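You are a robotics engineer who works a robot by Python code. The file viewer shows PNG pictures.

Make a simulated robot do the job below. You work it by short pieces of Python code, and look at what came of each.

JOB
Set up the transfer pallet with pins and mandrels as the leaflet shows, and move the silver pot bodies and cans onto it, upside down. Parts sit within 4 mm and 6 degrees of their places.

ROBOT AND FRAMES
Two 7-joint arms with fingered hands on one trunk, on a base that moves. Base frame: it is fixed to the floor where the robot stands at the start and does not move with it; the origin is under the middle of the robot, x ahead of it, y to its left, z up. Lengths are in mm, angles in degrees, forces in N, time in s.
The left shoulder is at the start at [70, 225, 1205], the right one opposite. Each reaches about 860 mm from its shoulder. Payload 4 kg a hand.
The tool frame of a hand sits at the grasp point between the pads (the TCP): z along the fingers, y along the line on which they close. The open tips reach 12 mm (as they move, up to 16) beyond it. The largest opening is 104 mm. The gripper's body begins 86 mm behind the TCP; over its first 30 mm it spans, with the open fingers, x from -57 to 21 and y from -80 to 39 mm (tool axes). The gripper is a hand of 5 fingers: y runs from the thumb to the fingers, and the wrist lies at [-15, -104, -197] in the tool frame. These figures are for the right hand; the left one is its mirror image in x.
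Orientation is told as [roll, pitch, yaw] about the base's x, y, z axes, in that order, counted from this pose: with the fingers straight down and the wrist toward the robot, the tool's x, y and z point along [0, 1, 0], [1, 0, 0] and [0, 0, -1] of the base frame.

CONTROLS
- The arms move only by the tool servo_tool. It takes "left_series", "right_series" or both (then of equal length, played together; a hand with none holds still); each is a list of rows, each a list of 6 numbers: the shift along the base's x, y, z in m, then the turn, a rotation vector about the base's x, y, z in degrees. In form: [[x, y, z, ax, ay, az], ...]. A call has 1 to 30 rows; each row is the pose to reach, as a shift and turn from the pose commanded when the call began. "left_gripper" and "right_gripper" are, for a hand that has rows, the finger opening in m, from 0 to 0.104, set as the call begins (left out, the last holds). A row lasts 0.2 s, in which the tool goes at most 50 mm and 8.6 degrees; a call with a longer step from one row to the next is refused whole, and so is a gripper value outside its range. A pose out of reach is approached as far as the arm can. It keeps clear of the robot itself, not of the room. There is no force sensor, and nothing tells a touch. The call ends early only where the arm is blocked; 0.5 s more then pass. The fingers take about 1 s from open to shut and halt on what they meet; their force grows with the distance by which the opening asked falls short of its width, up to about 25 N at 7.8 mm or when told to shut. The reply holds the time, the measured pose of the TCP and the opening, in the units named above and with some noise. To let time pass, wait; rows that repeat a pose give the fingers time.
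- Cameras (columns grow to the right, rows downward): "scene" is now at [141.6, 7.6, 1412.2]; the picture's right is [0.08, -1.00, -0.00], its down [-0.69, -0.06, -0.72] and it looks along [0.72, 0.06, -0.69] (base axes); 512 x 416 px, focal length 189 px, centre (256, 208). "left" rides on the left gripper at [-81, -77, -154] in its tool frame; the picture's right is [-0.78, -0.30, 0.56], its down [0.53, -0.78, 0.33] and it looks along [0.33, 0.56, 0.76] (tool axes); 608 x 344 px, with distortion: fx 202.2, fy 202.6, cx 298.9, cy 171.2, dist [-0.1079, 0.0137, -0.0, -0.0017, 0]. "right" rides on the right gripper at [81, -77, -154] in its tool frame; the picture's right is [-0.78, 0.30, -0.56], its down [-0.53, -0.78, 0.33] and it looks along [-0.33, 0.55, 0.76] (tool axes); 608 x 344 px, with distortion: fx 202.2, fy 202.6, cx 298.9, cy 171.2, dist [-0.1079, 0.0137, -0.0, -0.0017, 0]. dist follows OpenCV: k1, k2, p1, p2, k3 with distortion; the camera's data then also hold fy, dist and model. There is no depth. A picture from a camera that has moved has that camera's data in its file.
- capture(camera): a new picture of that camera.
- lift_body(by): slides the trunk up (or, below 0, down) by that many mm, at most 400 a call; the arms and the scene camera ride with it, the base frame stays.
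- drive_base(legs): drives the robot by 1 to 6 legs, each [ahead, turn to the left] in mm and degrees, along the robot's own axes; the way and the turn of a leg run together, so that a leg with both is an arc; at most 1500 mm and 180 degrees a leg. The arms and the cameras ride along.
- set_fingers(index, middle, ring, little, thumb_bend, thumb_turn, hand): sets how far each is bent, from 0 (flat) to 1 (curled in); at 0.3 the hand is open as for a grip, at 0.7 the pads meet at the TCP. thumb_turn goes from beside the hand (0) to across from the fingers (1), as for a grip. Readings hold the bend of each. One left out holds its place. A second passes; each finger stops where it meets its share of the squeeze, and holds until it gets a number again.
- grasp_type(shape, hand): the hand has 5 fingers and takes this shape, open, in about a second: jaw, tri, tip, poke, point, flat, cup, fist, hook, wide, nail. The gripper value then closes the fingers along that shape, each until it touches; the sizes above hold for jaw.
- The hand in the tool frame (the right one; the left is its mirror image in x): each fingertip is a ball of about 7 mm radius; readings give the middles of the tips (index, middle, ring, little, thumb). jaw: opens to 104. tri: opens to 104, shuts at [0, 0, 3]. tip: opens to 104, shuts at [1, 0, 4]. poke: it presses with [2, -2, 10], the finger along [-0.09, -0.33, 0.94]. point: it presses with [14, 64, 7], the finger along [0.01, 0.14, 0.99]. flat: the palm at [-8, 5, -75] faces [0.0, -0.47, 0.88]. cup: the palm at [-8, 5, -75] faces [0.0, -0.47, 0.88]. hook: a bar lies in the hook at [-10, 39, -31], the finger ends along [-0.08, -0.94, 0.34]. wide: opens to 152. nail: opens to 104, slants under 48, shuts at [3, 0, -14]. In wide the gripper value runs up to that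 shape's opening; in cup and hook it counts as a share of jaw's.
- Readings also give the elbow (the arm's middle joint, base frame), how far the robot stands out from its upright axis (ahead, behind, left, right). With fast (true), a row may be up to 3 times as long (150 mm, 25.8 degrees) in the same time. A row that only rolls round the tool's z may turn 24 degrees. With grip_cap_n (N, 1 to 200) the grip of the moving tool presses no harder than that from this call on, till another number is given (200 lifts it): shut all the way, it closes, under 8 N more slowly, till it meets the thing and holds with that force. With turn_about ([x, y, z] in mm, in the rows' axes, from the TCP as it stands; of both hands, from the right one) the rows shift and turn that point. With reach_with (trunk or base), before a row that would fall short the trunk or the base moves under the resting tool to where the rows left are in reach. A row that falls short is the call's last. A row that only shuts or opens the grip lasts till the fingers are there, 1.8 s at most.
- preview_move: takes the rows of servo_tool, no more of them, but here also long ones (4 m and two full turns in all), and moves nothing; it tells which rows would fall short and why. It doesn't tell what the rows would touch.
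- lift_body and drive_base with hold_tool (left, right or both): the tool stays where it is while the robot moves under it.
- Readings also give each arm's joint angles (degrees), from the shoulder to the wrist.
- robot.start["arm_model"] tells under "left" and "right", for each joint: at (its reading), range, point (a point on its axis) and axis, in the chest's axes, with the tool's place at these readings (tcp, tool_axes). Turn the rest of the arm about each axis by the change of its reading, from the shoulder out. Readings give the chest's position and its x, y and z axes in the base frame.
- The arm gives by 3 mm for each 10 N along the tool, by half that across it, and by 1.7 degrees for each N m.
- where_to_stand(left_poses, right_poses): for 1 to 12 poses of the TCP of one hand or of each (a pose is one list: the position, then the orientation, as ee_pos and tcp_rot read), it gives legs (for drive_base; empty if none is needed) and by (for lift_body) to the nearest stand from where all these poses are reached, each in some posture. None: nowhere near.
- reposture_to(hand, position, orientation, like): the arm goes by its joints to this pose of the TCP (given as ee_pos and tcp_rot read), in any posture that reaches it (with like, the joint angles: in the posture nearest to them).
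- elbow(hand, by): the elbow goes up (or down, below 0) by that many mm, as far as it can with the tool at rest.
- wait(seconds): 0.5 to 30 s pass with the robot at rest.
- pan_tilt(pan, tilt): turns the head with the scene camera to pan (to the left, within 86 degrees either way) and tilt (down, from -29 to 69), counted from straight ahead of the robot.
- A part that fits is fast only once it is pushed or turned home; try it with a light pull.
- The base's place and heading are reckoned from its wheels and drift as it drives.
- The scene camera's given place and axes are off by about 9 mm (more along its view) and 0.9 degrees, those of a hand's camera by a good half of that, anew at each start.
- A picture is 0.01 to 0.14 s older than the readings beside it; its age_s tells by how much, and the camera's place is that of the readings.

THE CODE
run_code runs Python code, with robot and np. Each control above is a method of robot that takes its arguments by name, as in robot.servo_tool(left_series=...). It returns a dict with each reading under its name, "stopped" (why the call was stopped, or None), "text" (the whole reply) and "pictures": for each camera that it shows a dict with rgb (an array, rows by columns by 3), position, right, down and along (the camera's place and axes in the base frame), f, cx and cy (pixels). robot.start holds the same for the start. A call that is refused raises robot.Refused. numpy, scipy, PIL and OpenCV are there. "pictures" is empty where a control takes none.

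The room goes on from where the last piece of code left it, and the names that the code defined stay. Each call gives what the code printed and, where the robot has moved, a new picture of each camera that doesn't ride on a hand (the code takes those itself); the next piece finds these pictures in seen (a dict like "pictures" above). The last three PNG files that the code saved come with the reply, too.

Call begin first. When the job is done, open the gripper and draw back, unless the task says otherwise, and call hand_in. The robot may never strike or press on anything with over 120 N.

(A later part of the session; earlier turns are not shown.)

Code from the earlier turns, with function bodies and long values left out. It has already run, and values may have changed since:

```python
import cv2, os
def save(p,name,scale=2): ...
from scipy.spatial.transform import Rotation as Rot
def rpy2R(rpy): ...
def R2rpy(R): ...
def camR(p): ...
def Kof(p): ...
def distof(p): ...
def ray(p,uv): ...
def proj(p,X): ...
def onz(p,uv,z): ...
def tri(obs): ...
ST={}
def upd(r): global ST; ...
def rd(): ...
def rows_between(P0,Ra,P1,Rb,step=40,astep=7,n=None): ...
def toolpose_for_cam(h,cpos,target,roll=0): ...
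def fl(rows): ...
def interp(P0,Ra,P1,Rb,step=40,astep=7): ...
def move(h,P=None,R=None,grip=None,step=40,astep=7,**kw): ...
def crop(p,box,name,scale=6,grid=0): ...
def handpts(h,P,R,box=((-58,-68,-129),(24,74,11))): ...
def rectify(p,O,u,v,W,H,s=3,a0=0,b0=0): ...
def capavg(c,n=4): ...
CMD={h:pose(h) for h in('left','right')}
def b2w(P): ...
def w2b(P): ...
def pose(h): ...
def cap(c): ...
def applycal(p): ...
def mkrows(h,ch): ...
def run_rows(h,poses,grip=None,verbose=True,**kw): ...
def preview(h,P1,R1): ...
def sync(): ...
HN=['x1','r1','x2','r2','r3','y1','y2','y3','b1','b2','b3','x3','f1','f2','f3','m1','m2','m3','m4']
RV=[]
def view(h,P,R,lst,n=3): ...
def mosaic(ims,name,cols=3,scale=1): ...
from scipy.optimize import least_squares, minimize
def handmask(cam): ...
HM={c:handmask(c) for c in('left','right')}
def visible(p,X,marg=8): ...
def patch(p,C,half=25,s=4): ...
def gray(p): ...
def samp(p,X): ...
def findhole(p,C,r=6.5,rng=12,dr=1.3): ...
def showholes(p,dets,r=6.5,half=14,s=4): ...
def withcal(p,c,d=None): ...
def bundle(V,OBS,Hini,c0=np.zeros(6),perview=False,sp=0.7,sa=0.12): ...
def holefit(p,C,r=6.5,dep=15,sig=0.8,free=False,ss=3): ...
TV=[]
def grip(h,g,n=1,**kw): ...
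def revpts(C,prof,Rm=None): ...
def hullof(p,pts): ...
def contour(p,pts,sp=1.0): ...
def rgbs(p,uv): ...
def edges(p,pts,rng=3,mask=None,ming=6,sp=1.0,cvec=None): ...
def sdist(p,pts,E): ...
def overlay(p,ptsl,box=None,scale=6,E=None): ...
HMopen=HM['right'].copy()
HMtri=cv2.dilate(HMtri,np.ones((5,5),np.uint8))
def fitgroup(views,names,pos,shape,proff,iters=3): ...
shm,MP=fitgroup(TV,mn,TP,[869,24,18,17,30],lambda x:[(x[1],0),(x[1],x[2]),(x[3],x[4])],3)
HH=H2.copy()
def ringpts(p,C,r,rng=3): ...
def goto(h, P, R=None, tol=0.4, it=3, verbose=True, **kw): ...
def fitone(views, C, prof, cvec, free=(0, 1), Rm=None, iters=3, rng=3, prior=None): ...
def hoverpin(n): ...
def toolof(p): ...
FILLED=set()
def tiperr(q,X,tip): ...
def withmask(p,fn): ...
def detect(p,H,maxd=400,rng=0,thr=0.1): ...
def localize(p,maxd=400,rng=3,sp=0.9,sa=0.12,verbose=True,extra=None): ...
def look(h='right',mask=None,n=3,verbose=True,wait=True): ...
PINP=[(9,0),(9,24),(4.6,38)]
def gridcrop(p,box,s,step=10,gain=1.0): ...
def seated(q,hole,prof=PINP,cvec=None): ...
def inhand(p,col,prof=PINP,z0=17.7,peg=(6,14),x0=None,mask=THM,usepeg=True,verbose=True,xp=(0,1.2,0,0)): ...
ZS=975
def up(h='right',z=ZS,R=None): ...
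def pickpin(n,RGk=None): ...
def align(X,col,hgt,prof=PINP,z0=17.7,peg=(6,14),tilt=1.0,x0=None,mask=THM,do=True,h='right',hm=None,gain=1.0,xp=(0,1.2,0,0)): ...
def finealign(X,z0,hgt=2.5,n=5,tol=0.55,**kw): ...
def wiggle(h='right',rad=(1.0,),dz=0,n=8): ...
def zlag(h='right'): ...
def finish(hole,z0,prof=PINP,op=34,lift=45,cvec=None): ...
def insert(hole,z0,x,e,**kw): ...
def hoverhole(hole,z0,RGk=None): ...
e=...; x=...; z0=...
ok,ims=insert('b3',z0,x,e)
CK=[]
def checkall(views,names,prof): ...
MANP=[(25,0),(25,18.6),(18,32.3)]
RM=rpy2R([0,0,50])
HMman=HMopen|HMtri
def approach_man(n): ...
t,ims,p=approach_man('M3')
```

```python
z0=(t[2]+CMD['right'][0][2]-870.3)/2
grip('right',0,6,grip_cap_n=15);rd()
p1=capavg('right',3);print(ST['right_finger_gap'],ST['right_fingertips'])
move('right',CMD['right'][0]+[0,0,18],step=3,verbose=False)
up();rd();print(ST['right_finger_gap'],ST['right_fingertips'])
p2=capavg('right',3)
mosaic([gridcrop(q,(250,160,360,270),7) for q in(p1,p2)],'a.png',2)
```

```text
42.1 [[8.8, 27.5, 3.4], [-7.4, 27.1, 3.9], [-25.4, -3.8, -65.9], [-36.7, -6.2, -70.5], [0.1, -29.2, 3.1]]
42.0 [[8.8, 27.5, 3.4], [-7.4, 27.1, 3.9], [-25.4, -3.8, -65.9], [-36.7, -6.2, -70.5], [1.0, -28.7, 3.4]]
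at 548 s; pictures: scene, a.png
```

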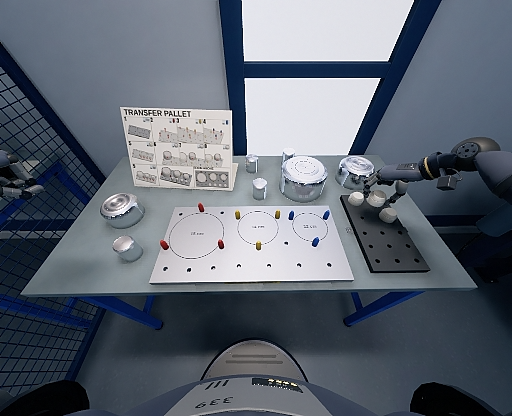

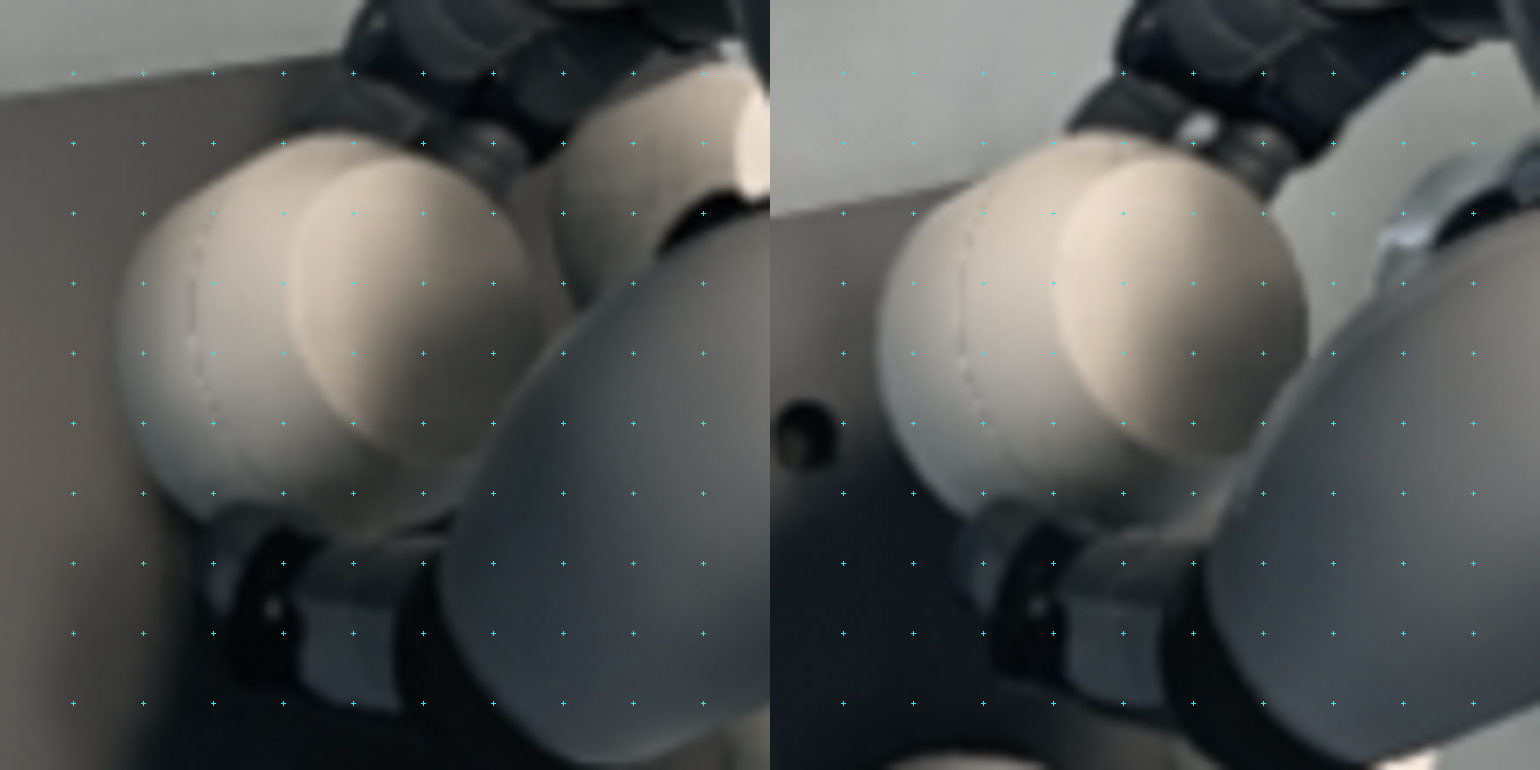

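```python
MM=np.zeros((344,608),np.uint8)
cv2.fillPoly(MM,[(np.array([(180,520),(235,485),(330,505),(430,500),(470,420),(550,320),(660,240),(770,190),(770,770),(180,770)])/7+[250,160]).round().astype(np.int32)],1)
HMheld=HMman.copy();cv2.circle(HMheld,(297,207),38,1,-1)
def inhand_m(p,z0,x0=None,prof=MANP,mask=None,xp=(0,0.6,0,0),L=14):
    mask=MM if mask is None else mask
    P,R=p['toolL'] if 'toolL' in p else toolof(p)
    def geo(x): return P+R@np.r_[x[:2],z0],R@Rot.from_rotvec([x[2],x[3],0],degrees=True).as_matrix()@np.diag([1,-1,-1.])
    def body(x): C,M=geo(x);return revpts(C,prof,M)
    def top(x): C,M=geo(x);return revpts(C,prof[-1:],M)
    xp=np.array(xp,float);x=xp.copy() if x0 is None else np.array(x0,float)
    for it in range(4):
        E=edges(p,body(x),3 if it==0 else 1.5,mask,ming=6,sp=1)
        Et=edges(p,top(x),2 if it==0 else 1.5,mask,ming=4,sp=1)
        Et=Et[sdist(p,body(x),Et)<-3]
        f=lambda x:np.r_[sdist(p,body(x),E)/0.25,sdist(p,top(x),Et)/0.25 if len(Et) else [],(x-xp)/[3,3,5,5]]
        s=least_squares(f,x,loss='cauchy');x=s.x
    C,M=geo(x);tip=R.T@(C-M[:,2]*L-P)
    return x,tip,overlay(p,[body(x),top(x)],E=np.r_[E,Et],scale=6),M[:,2],np.median(np.abs(s.fun))*.25
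for q in(p1,p2):
    o=inhand_m(q,z0);print(o[0],o[1],o[4])
def align_m(X,hgt,z0,tilt=0.0,do=True,gain=1.0):
    q=look(mask=HMheld,verbose=False);x,tip,im,ax,res=inhand_m(q,z0)
    P,R=q['toolL'];e=P+R@tip-X;rv=np.cross(ax,[0,0,1.])
    print('  inhand',x,'tip err',e,'lean',np.degrees(rv)[:2],round(res,2))
    if do and not(np.linalg.norm(e[:2])<0.55 and abs(e[2]-hgt)<1.3 and tilt==0):
        dR=Rot.from_rotvec(rv*tilt).as_matrix();Pc,Rc=CMD['right']
        move('right',Pc+Rc@tip-dR@Rc@tip+(np.array([0,0,hgt])-e)*[gain,gain,.9],dR@Rc,step=3,astep=2,verbose=False)
        return False,x,e,im
    return True,x,e,im
def hover_m(hole,z0,yaw):
    Rk=rpy2R([0,0,yaw]);X=HH[HN.index(hole)];T=X-Rk@np.array([0,0.5,z0+14])
    move('right',np.r_[T[:2],ZS],Rk,verbose=False)
    move('right',T+[0,0,9],Rk,step=15,verbose=False)
    ok,x,e,im0=align_m(X,4.5,z0,tilt=0.8)
    for i in range(5):
        ok,x,e,im=align_m(X,3.2,z0,gain=0.7,do=i<4)
        if ok:break
    return x,e,[im0,im]
print(preview('right',np.array([374,45,975.]),[0,0,55]))
x,e,ims=hover_m('m1',z0,55);mosaic([o[2]]+ims,'a.png',3)
```

```text
[ 0.1   1.64 -1.14 -1.73] [-0.32  1.92 29.44] 0.14784679885440255
[ 1.43  0.21  0.8  -0.46] [ 1.32  0.02 29.45] 0.1667071309271364
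every row is in reach
  inhand [1.57 0.92 0.38 1.29] tip err [-0.17  1.65  8.31] lean [-0.59 -1.59] 0.17
  inhand [1.59 0.85 0.43 1.29] tip err [-0.34  0.44  4.45] lean [ 0.08 -0.15] 0.15
  inhand [1.54 0.88 0.45 1.37] tip err [ 0.1  -0.25  3.64] lean [ 0.   -0.29] 0.17
at 555 s; pictures: scene, a.png
```

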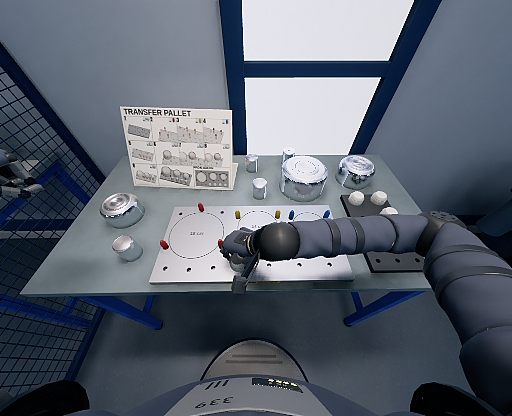

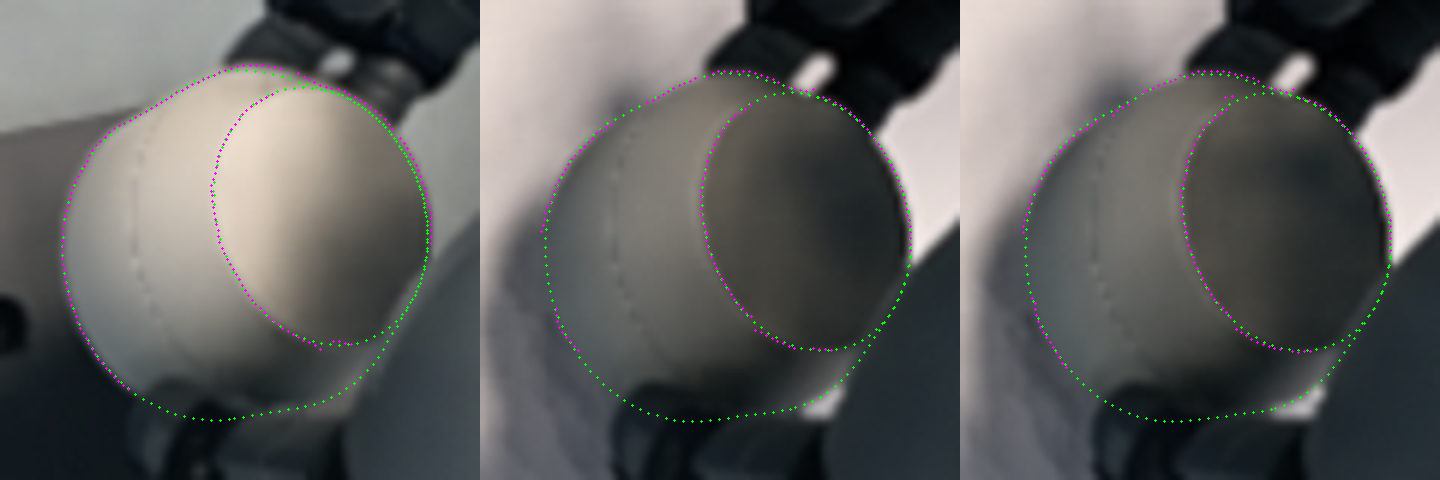

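```python
def zlag_m(z0):
    q=look(mask=HMheld,verbose=False);o=inhand_m(q,z0)
    l=(q['toolL'][0][2]+pose('right')[0][2])/2-CMD['right'][0][2]
    print('  lag',round(l,1),'tipz',round(q['toolL'][0][2]-z0-14-870.1,1),'inhand',o[0],round(o[4],2));return l,o
def insert_m(hole,z0,x,e):
    move('right',CMD['right'][0]+np.r_[-e[:2]*.6,-e[2]-3.0],step=1.5,verbose=False)
    wiggle(rad=(0.9,),dz=-1.5);l,o=zlag_m(z0)
    bad=lambda l,o:l>1.4 or np.linalg.norm(o[0][:2]-x[:2])>2 or np.abs(o[0][2:]-x[2:]).max()>4
    if bad(l,o): wiggle(rad=(1.3,1.9));l,o=zlag_m(z0)
    if bad(l,o): print('NOT IN?');return False,[o[2]]
    move('right',CMD['right'][0]+[0,0,-3],step=1.5,verbose=False);l,o=zlag_m(z0)
    if bad(l,o): print('NOT IN?');return False,[o[2]]
    P=CMD['right'][0].copy();P[2]=870.1+z0-1.3
    move('right',P,step=1.5,verbose=False);l,o=zlag_m(z0)
    grip('right',62,5)
    move('right',CMD['right'][0]+[0,0,45],step=8,verbose=False)
    FILLED.add(hole);q3=look(mask=HMman,verbose=False)
    return True,[o[2],seated(q3,hole,MANP)]
def pick_m(n):
    t,ims,p=approach_man(n)
    if np.linalg.norm(t[:2]-[0,0.6])>1.2: move('right',CMD['right'][0]+RM@np.r_[(t[:2]-[0,.6])*.7,0],verbose=False)
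    z0=(t[2]+CMD['right'][0][2]-870.3)/2
    grip('right',0,6,grip_cap_n=15)
    move('right',CMD['right'][0]+[0,0,18],step=3,verbose=False)
    up();rd();print('gap',ST['right_finger_gap'],'z0',z0)
    assert 37<ST['right_finger_gap']<50
    return z0
ok,ims=insert_m('m1',z0,x,e)
if ok:
    z0=pick_m('M4');x,e,i2=hover_m('m2',z0,72);ims+=i2
mosaic(ims,'a.png',4)
```

```text
lag 0.5 tipz -3.9 inhand [1.33 0.66 0.85 0.58] 0.16
  lag 1.0 tipz -6.0 inhand [1.33 0.79 0.8  0.48] 0.15
  lag 0.6 tipz -14.5 inhand [1.42 0.89 1.41 2.43] 0.17
seated m1 dz 1.7 res 0.26 | dxy [1.   0.17] 0.16 [118]
hover: rel err [0.57 0.46 0.07] [116] 0.17
in tool [ 0.63  1.54 16.34] [110] 0.22
gap 41.1 z0 15.718031474879467
  inhand [ 0.91  1.43 -1.19  0.96] tip err [0.36 3.33 9.62] lean [-2.03 -0.46] 0.2
  inhand [ 0.72  1.22 -0.48  0.66] tip err [-0.42 -0.65  4.55] lean [0.41 0.06] 0.19
  inhand [ 0.9   1.31 -0.9   0.94] tip err [-0.35  0.32  3.42] lean [ 0.15 -0.13] 0.22
at 588 s; pictures: scene, a.png
```

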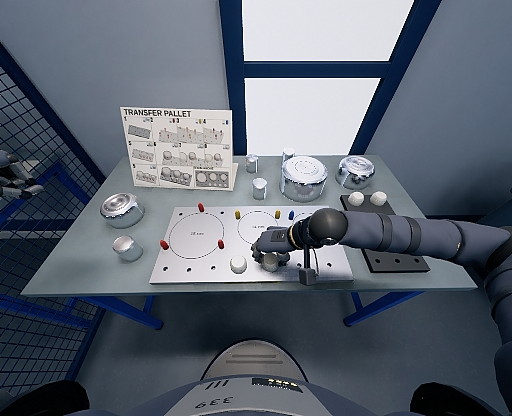

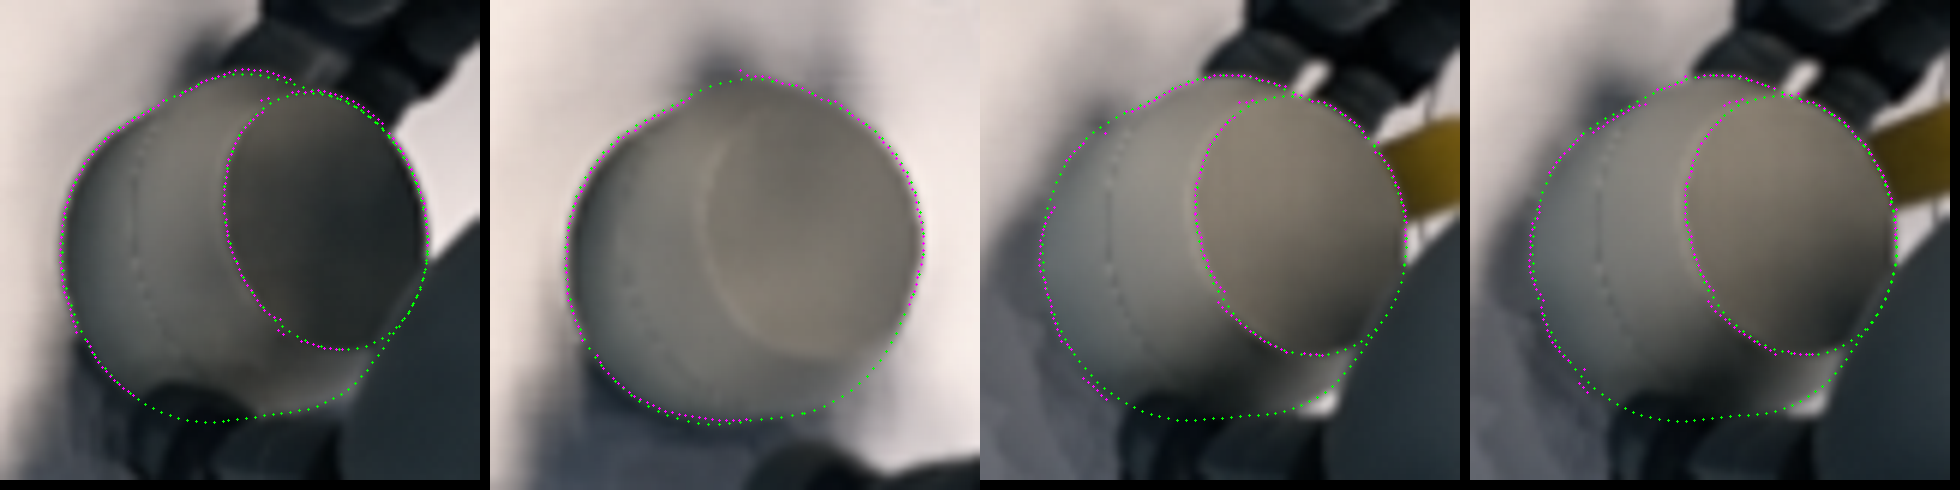

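```python
ok,ims=insert_m('m2',z0,x,e)
if ok:
    z0=pick_m('M1');x,e,i2=hover_m('m3',z0,55);ims+=i2
mosaic(ims,'a.png',4)
```

```text
lag 2.6 tipz -2.7 inhand [ 1.17  2.22 -0.39  1.3 ] 0.25
  lag 0.6 tipz -4.4 inhand [ 1.3   2.   -0.01  1.  ] 0.29
  lag 1.8 tipz -6.4 inhand [1.24 1.49 0.98 0.8 ] 0.23
NOT IN?
at 597 s; pictures: scene, a.png
```

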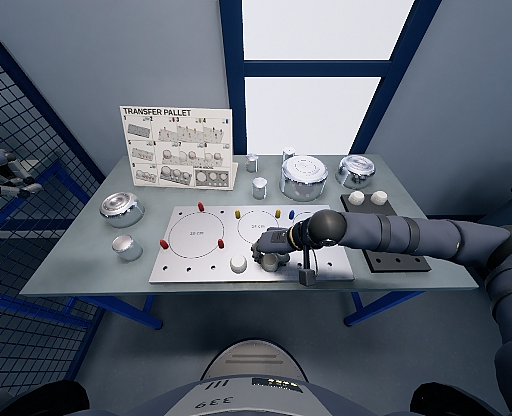

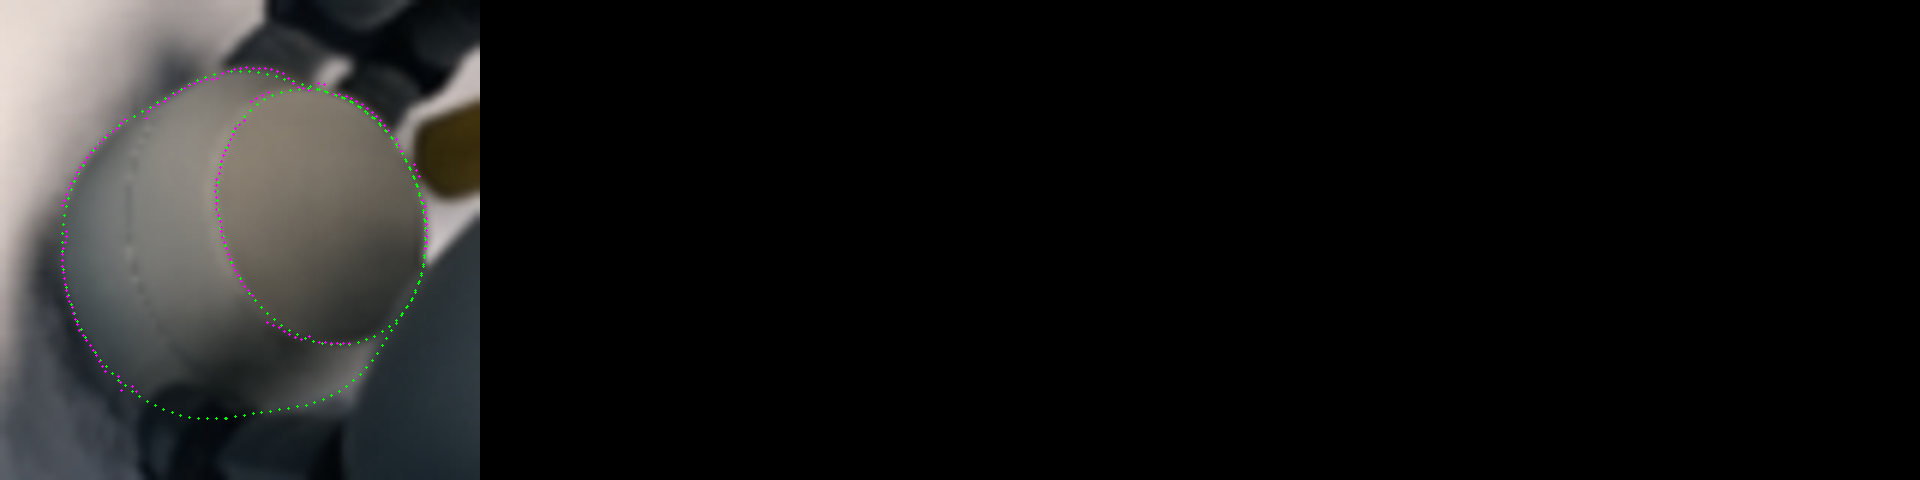

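```python
def seat_m(hole,z0):
    P=CMD['right'][0].copy();P[2]=870.1+z0-1.8
    move('right',P,step=1.5,verbose=False);l,o=zlag_m(z0)
    if l>3.5: print('NOT SEATED?');return False,[o[2]]
    grip('right',62,5)
    move('right',CMD['right'][0]+[0,0,45],step=8,verbose=False)
    FILLED.add(hole);q3=look(mask=HMman,verbose=False)
    return True,[o[2],seated(q3,hole,MANP)]
def insert_m(hole,z0,x,e):
    move('right',CMD['right'][0]+np.r_[-e[:2]*.6,-e[2]-3.0],step=1.5,verbose=False)
    wiggle(rad=(0.9,),dz=-1.5);l,o=zlag_m(z0)
    bad=lambda l,o,t:l>t or np.linalg.norm(o[0][:2]-x[:2])>2 or np.abs(o[0][2:]-x[2:]).max()>4
    if bad(l,o,1.4): wiggle(rad=(1.3,1.9));l,o=zlag_m(z0)
    if bad(l,o,2): print('NOT IN?');return False,[o[2]]
    move('right',CMD['right'][0]+[0,0,-3],step=1.5,verbose=False);l,o=zlag_m(z0)
    if bad(l,o,2.5): print('NOT IN?');return False,[o[2]]
    return seat_m(hole,z0)
wiggle(rad=(0.6,),dz=-2);zlag_m(z0)
ok,ims=seat_m('m2',z0)
if ok:
    z0=pick_m('M1');x,e,i2=hover_m('m3',z0,55);ims+=i2
mosaic(ims,'a.png',4)
```

```text
lag 0.2 tipz -9.8 inhand [1.02 1.39 1.01 1.23] 0.21
  lag 1.3 tipz -14.8 inhand [ 1.1   1.96 -0.17  2.23] 0.29
seated m2 dz 1.76 res 0.22 | dxy [0.9  0.26] 0.21 [112]
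hover: rel err [-0.52 -0.35  0.4 ] [117] 0.22
in tool [ 0.12  1.15 16.4 ] [106] 0.21
gap 39.7 z0 15.749397898539485
  inhand [ 1.52 -0.68  1.56  0.71] tip err [-0.69 -0.69  8.93] lean [ 0.75 -1.25] 0.15
  inhand [ 1.49 -0.43  1.29  0.71] tip err [-0.55  1.57  4.39] lean [-0.21 -0.42] 0.16
  inhand [ 1.52 -0.46  1.35  0.7 ] tip err [-0.34  0.57  3.8 ] lean [-0.25 -0.47] 0.16
  inhand [ 1.51 -0.54  1.49  0.59] tip err [-0.07  0.02  3.59] lean [-0.01 -0.4 ] 0.16
at 627 s; pictures: scene, a.png
```

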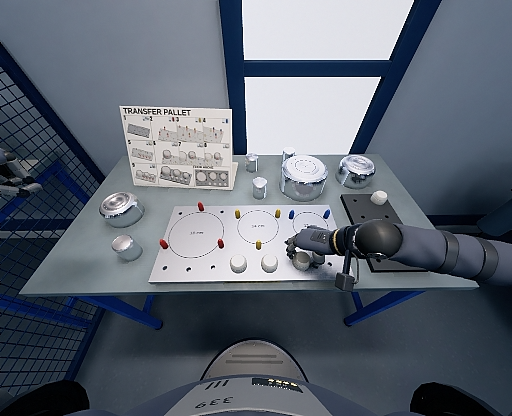

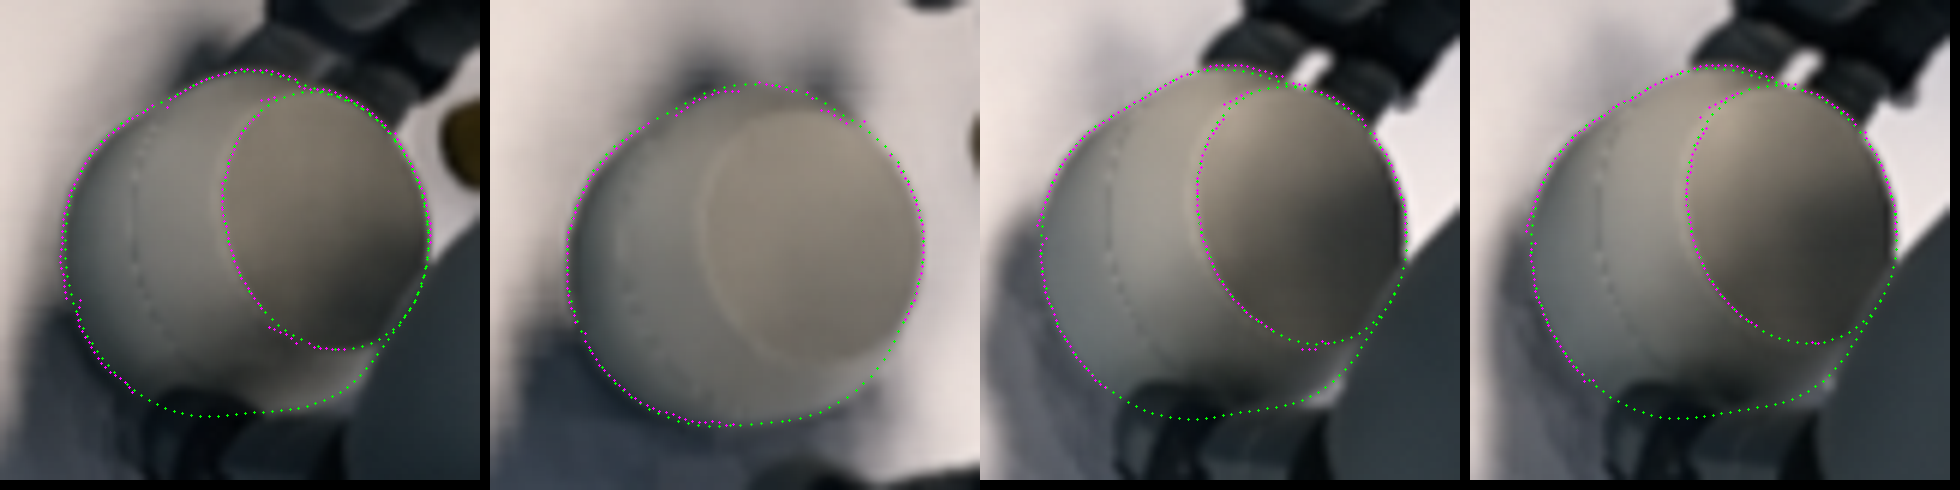

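```python
ok,ims=insert_m('m3',z0,x,e)
if ok:
    z0=pick_m('M2');x,e,i2=hover_m('m4',z0,60);ims+=i2
mosaic(ims,'a.png',4)
```

```text
lag 0.8 tipz -4.0 inhand [ 1.3  -0.47  1.46  1.38] 0.19
  lag 1.0 tipz -6.9 inhand [ 1.17 -0.86  1.96  1.18] 0.16
  lag 2.1 tipz -14.2 inhand [ 0.96 -0.16  1.77  1.44] 0.18
seated m3 dz 1.41 res 0.22 | dxy [0.87 0.12] 0.19 [126]
hover: rel err [ 0.06 -0.73 -1.32] [111] 0.24
in tool [ 0.11  1.26 15.09] [113] 0.22
gap 40.7 z0 15.09559856240827
  inhand [0.45 0.17 0.97 0.41] tip err [-0.21  1.35 10.11] lean [ 0.71 -0.72] 0.23
  inhand [0.58 0.27 0.92 0.57] tip err [ 0.31 -1.22  5.07] lean [-0.01 -0.33] 0.24
  inhand [ 0.51 -0.05  1.35  0.51] tip err [-0.26 -1.33  2.83] lean [ 0.49 -0.54] 0.21
  inhand [ 0.9  -0.    1.86  1.08] tip err [-0.37  0.41  3.31] lean [ 0.61 -1.2 ] 0.21
  inhand [ 0.9  -0.05  1.81  1.21] tip err [-0.41  0.34  3.28] lean [ 0.5  -1.29] 0.19
at 660 s; pictures: scene, a.png
```

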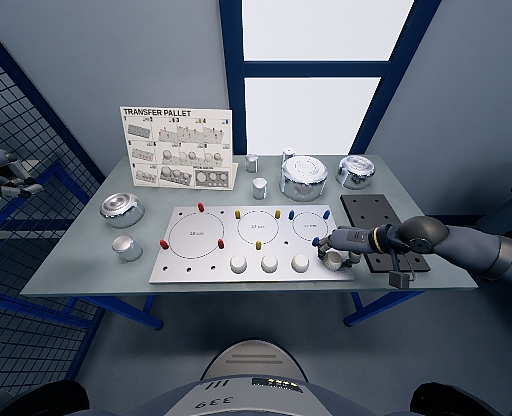

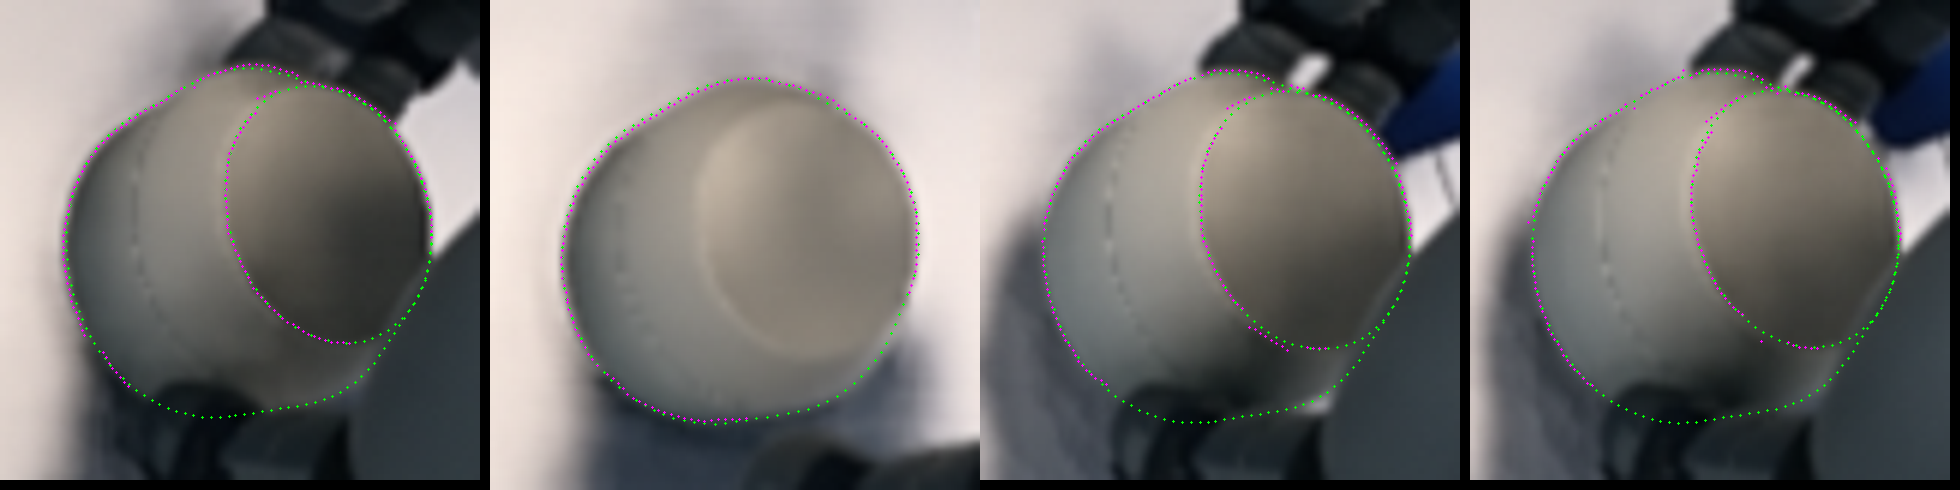

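```python
ok,ims=insert_m('m4',z0,x,e)
assert ok
up(z=1040)
grip('right',36,3)
PV=[]
for P,R in[([480,-300,1040],[0,0,0]),([600,-400,1040],[0,0,0]),([640,-250,1050],[0,0,-20]),([620,-120,1040],[0,0,-10]),([520,-100,1030],[0,0,0])]:
    t=preview('right',np.array(P,float),R)
    if 'every row' not in t: print(t); continue
    move('right',np.array(P,float),R,verbose=False);PV.append(look(mask=HMtri))
mosaic(PV,'a.png',2,1.5)
```

```text
lag 1.0 tipz -4.6 inhand [ 0.61 -0.59  2.06  0.77] 0.2
  lag 0.7 tipz -7.2 inhand [ 0.77 -0.54  1.94  1.09] 0.2
  lag 2.7 tipz -12.8 inhand [0.68 0.05 1.67 1.18] 0.21
seated m4 dz 1.36 res 0.38 | dxy [ 0.94 -0.25] 0.19 [124]
loc ['x3'] [('12', 66)] [-0.07  0.55  1.42  0.07  0.    0.09] res 1.0 0.17
loc [] [('12', 57)] [ 1.    0.11  0.56  0.03 -0.08 -0.03] res 0 0.13
loc [] [('14', 23), ('12', 57)] [ 0.58  0.27 -0.14  0.   -0.06  0.01] res 0 0.2
loc ['x2'] [('14', 90), ('12', 31)] [-0.26 -0.54 -0.38  0.07 -0.11  0.16] res 1.9 0.25
loc ['x2', 'x3'] [('18', 24), ('14', 116), ('12', 34)] [ 0.23 -0.94 -0.99 -0.03 -0.25  0.05] res 1.5 0.24
at 686 s; pictures: scene, a.png
```

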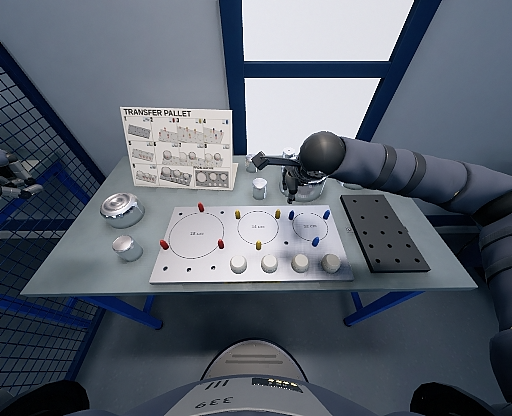

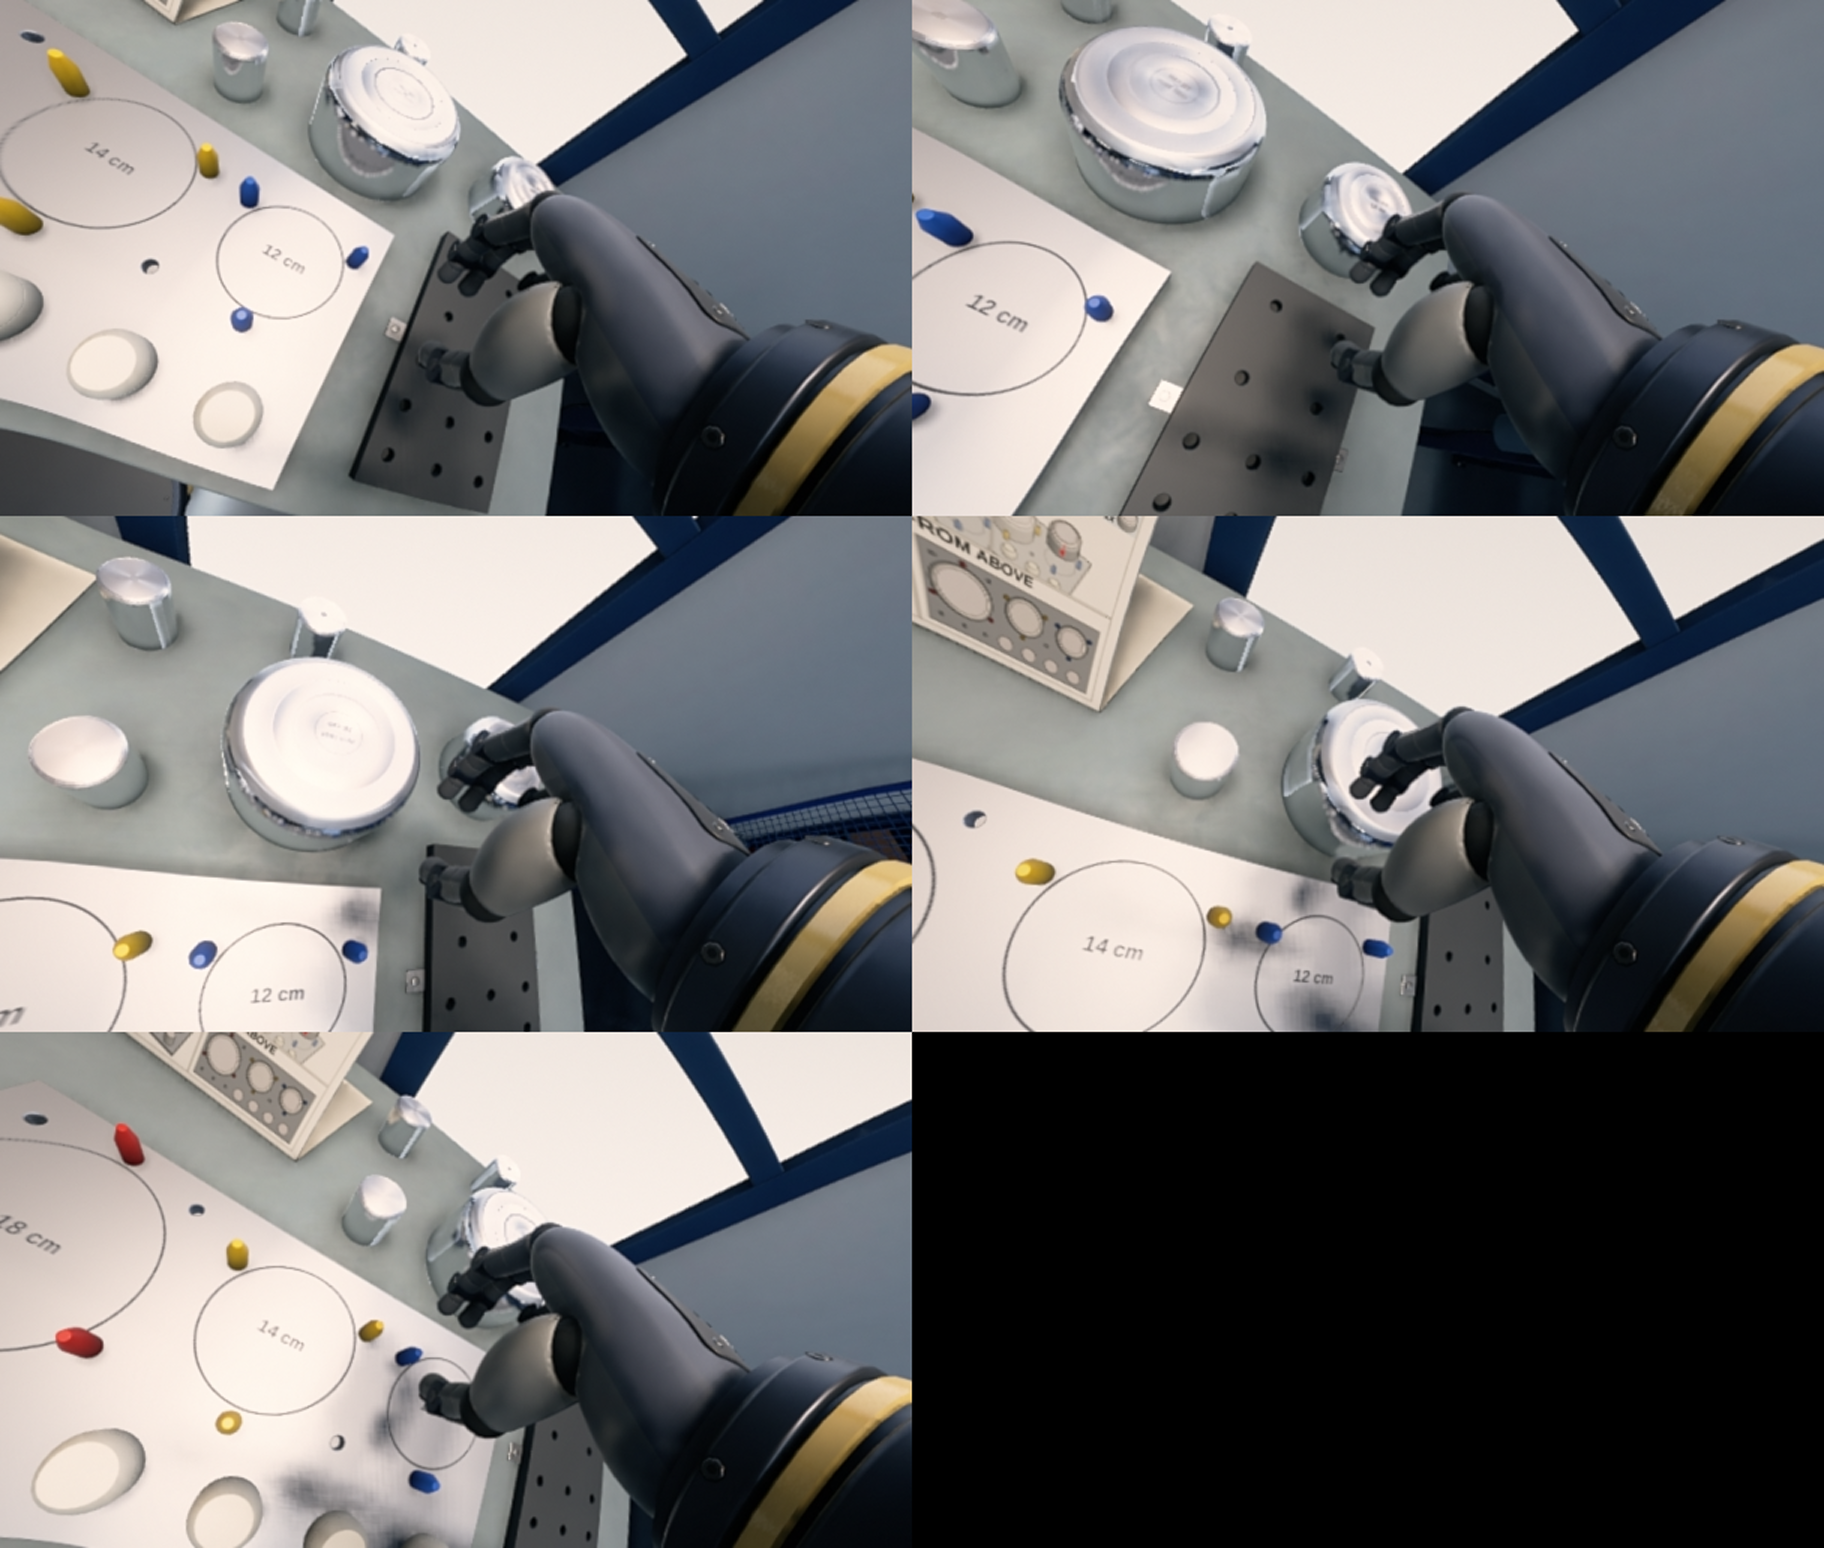

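```python
def mz(k,u,v): return (PV[k],np.array([u-912*(k%2),v-516*(k//2)])/1.5)
o={'P18':[mz(0,405,95),mz(1,1175,82),mz(2,338,732)],
'Ca':[mz(0,241,39),mz(2,82,750),mz(3,1206,746),mz(4,383,1196)],
'Cb':[mz(2,133,579),mz(3,1240,617),mz(4,413,1112)],
'Cc':[mz(0,414,48),mz(1,1229,30),mz(2,324,614),mz(3,1369,664),mz(4,506,1171)],
'P14':[(TV[0],np.array([600,92])/2.2),(TV[1],np.array([445,45])/2.2),(TV[2],np.array([652,184])/2.2),mz(1,1380,205)]}
OB={}
for n in o: OB[n],e=tri(o[n]);print(n,OB[n],e)
# left ones
o={'P12':[(RV[3],np.array([281,24])),(RV[4],np.array([990-608,3]))],'Cd':[(RV[3],np.array([196,28])),(CK[4],np.array([733-608,409-344]))]}
for n in o: OB[n],e=tri(o[n]);print(n,OB[n],e)
ZB=850
def potprof(r,h,c=10): return [(r,0),(r,h-c),(r-c*.3,h-c*.3),(r-c,h)]
prof={'P18':potprof(90,OB['P18'][2]-ZB,14),'P14':potprof(70,OB['P14'][2]-ZB,12)}
for n in('Ca','Cb','Cc'):prof[n]=potprof(27,OB[n][2]-ZB,3)
mosaic([overlay(p,[revpts(np.r_[OB[n][:2],ZB],prof[n]) for n in prof],(0,0,400,260),2.3) for p in (PV[1],PV[2],TV[1],TV[2])],'a.png',2)
```

```text
P18 [ 737.85 -193.27  954.96] [1.5, 1.7, 0.7]
Ca [687.02 -17.29 917.39] [0.6, 1.7, 1.5, 0.7]
Cb [854.19  16.12 915.59] [0.7, 0.3, 0.4]
Cc [ 903.27 -154.58  916.03] [0.0, 0.7, 1.5, 0.8, 1.5]
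P14 [ 790.43 -429.88  933.82] [0.7, 1.1, 0.9, 0.7]
P12 [565.56 455.04 908.87] [0.4, 0.5]
Cd [422.51 397.23 900.88] [0.3, 0.4]
Traceback (most recent call last):
  File "code60", line 17, in <module>
    mosaic([overlay(p,[revpts(np.r_[OB[n][:2],ZB],prof[n]) for n in prof],(0,0,400,260),2.3) for p in (PV[1],PV[2],TV[1],TV[2])],'a.png',2)
            ~~~~~~~^^^^^^^^^^^^^^^^^^^^^^^^^^^^^^^^^^^^^^^^^^^^^^^^^^^^^^^^^^^^^^^^^^^^^^^^^
  File "code22", line 47, in overlay
    c,n=contour(p,pts,1.5 if scale>3 else 3)
        ~~~~~~~^^^^^^^^^^^^^^^^^^^^^^^^^^^^^
  File "code22", line 17, in contour
    s=np.arange(0,L[-1],sp);c=np.c_[np.interp(s,L,v2[:,0]),np.interp(s,L,v2[:,1])]
numpy._core._exceptions._ArrayMemoryError: Unable to allocate 1.12 EiB for an array with shape (161622934343178336,) and data type float64
at 686 s; pictures: none, as the robot has not moved
```

```python
def inview(p,pts,lim=2.0):
    Xc=(pts-p['position'])@camR(p)
    return Xc[:,2].min()>30 and (np.hypot(Xc[:,0],Xc[:,1])/Xc[:,2]).max()<lim
def ovl(p,ptsl,box=(0,0,608,344),s=2): return overlay(p,[q for q in ptsl if inview(p,q)],box,s)
mosaic([ovl(p,[revpts(np.r_[OB[n][:2],ZB],prof[n]) for n in prof],(0,0,400,260),2.3) for p in (PV[1],PV[2],TV[1],TV[2])],'a.png',2)
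```

```text
at 686 s; pictures: a.png
```

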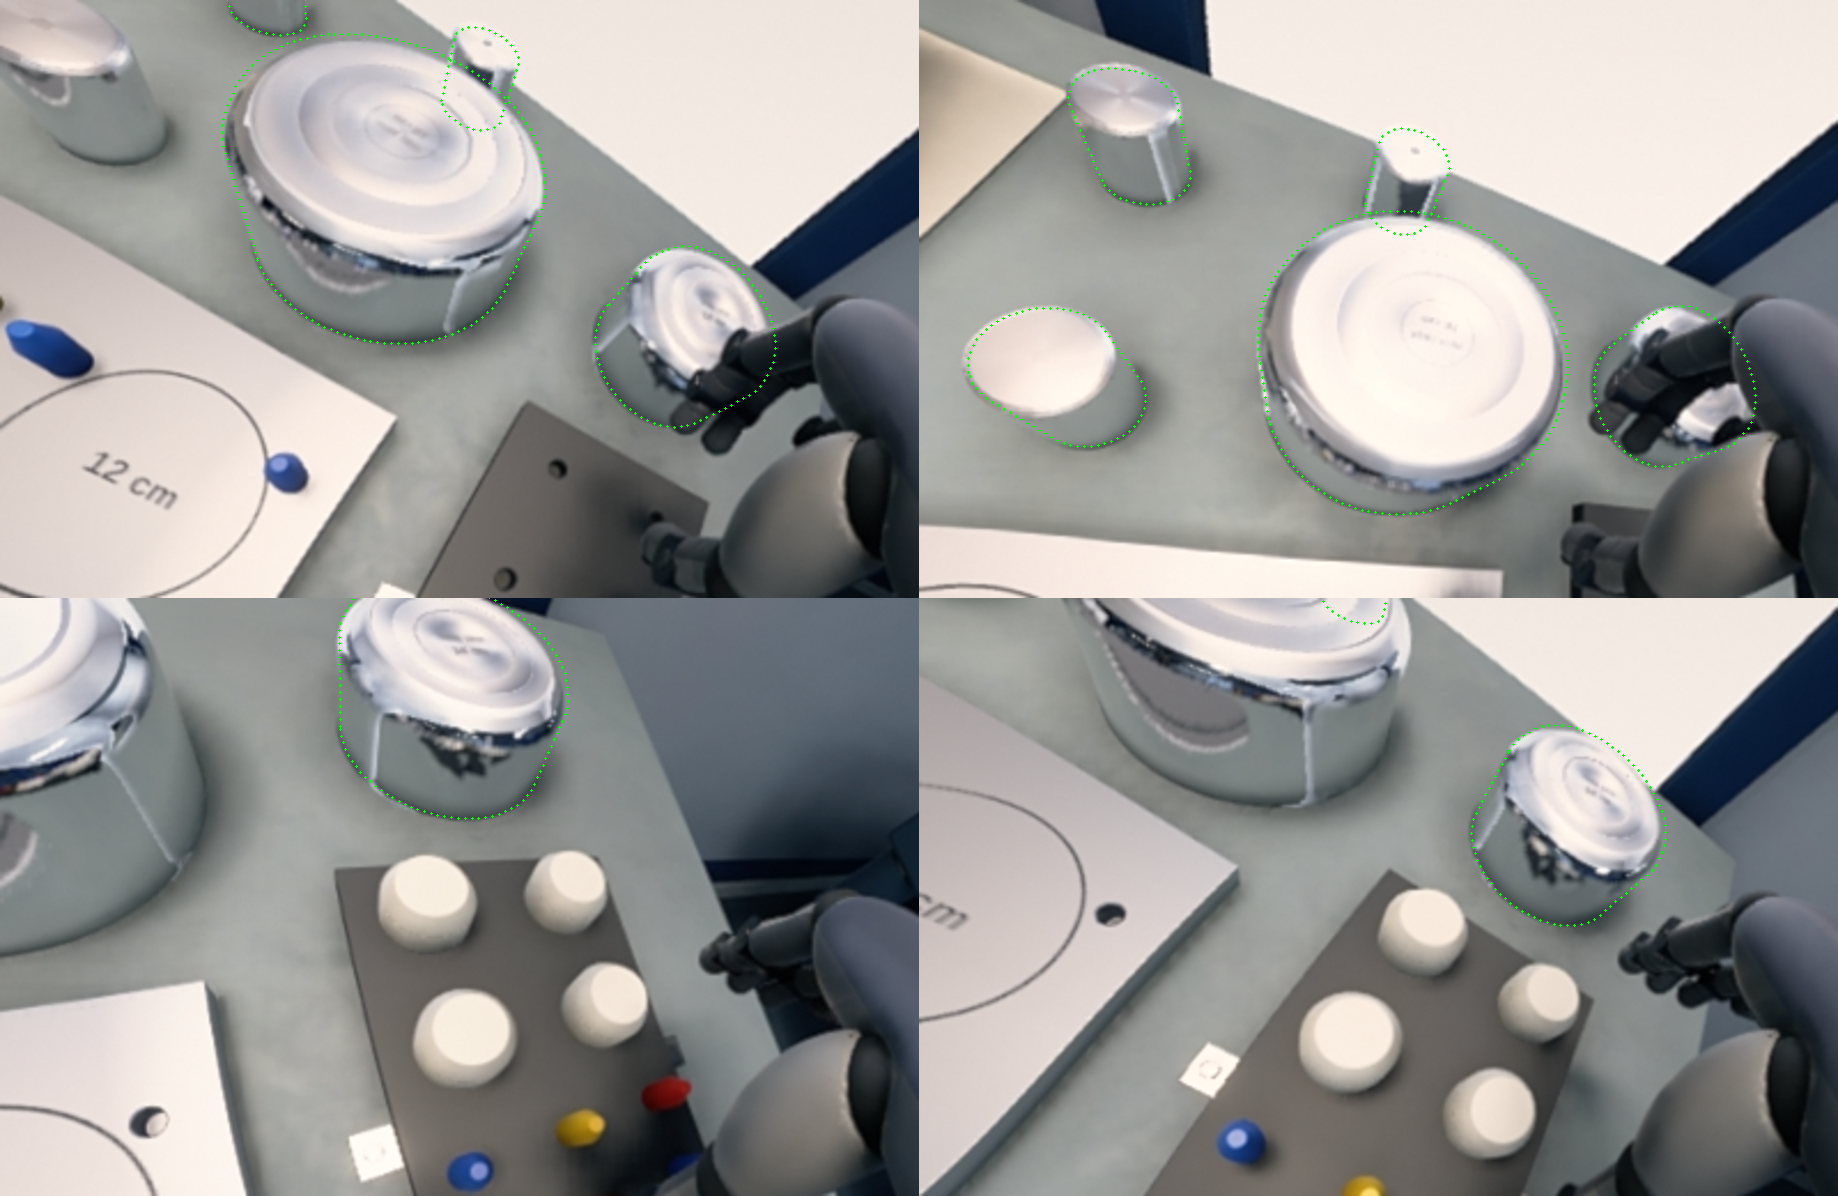

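```python
move('right',[480,-300,1060],[0,0,10],verbose=False)
upd(robot.grasp_type(shape='jaw',hand='left')); grip('left',104,3)
PL=[]
for P,R in[([480,560,1020],[0,0,20]),([520,520,1030],[0,0,-20]),([460,470,1010],[0,0,40]),([560,100,1040],[0,0,-10]),([600,0,1050],[0,0,-10])]:
    t=preview('left',np.array(P,float),R)
    if 'every row' not in t: print(t); continue
    move('left',np.array(P,float),R,verbose=False);PL.append(look('left',mask=HM['left']));print(b2w(ST['left_elbow']))
mosaic(PL,'a.png',2,1.5)
```

```text
loc ['x1'] [] [-0.46 -0.89  0.24 -0.09  0.03 -0.06] res 0.1 0.37
[  63.09  555.72 1216.4 ]
loc ['x1'] [] [-0.55 -1.48  0.31 -0.14  0.03 -0.08] res 0.2 0.47
[ 115.94  549.28 1211.8 ]
loc ['x1'] [('18', 37)] [ 0.18 -0.31 -0.33 -0.02 -0.03 -0.14] res 2.0 0.25
[  90.29  551.55 1212.6 ]
loc ['x2', 'x3'] [('18', 37), ('14', 115)] [-0.4   0.26 -0.36 -0.1  -0.   -0.1 ] res 2.2 0.23
[ 338.16  416.05 1210.5 ]
loc ['x3'] [('14', 109), ('12', 49)] [ 0.75 -0.37 -1.13 -0.09 -0.05 -0.01] res 2.7 0.21
[ 387.06  319.28 1211.8 ]
at 707 s; pictures: scene, a.png
```

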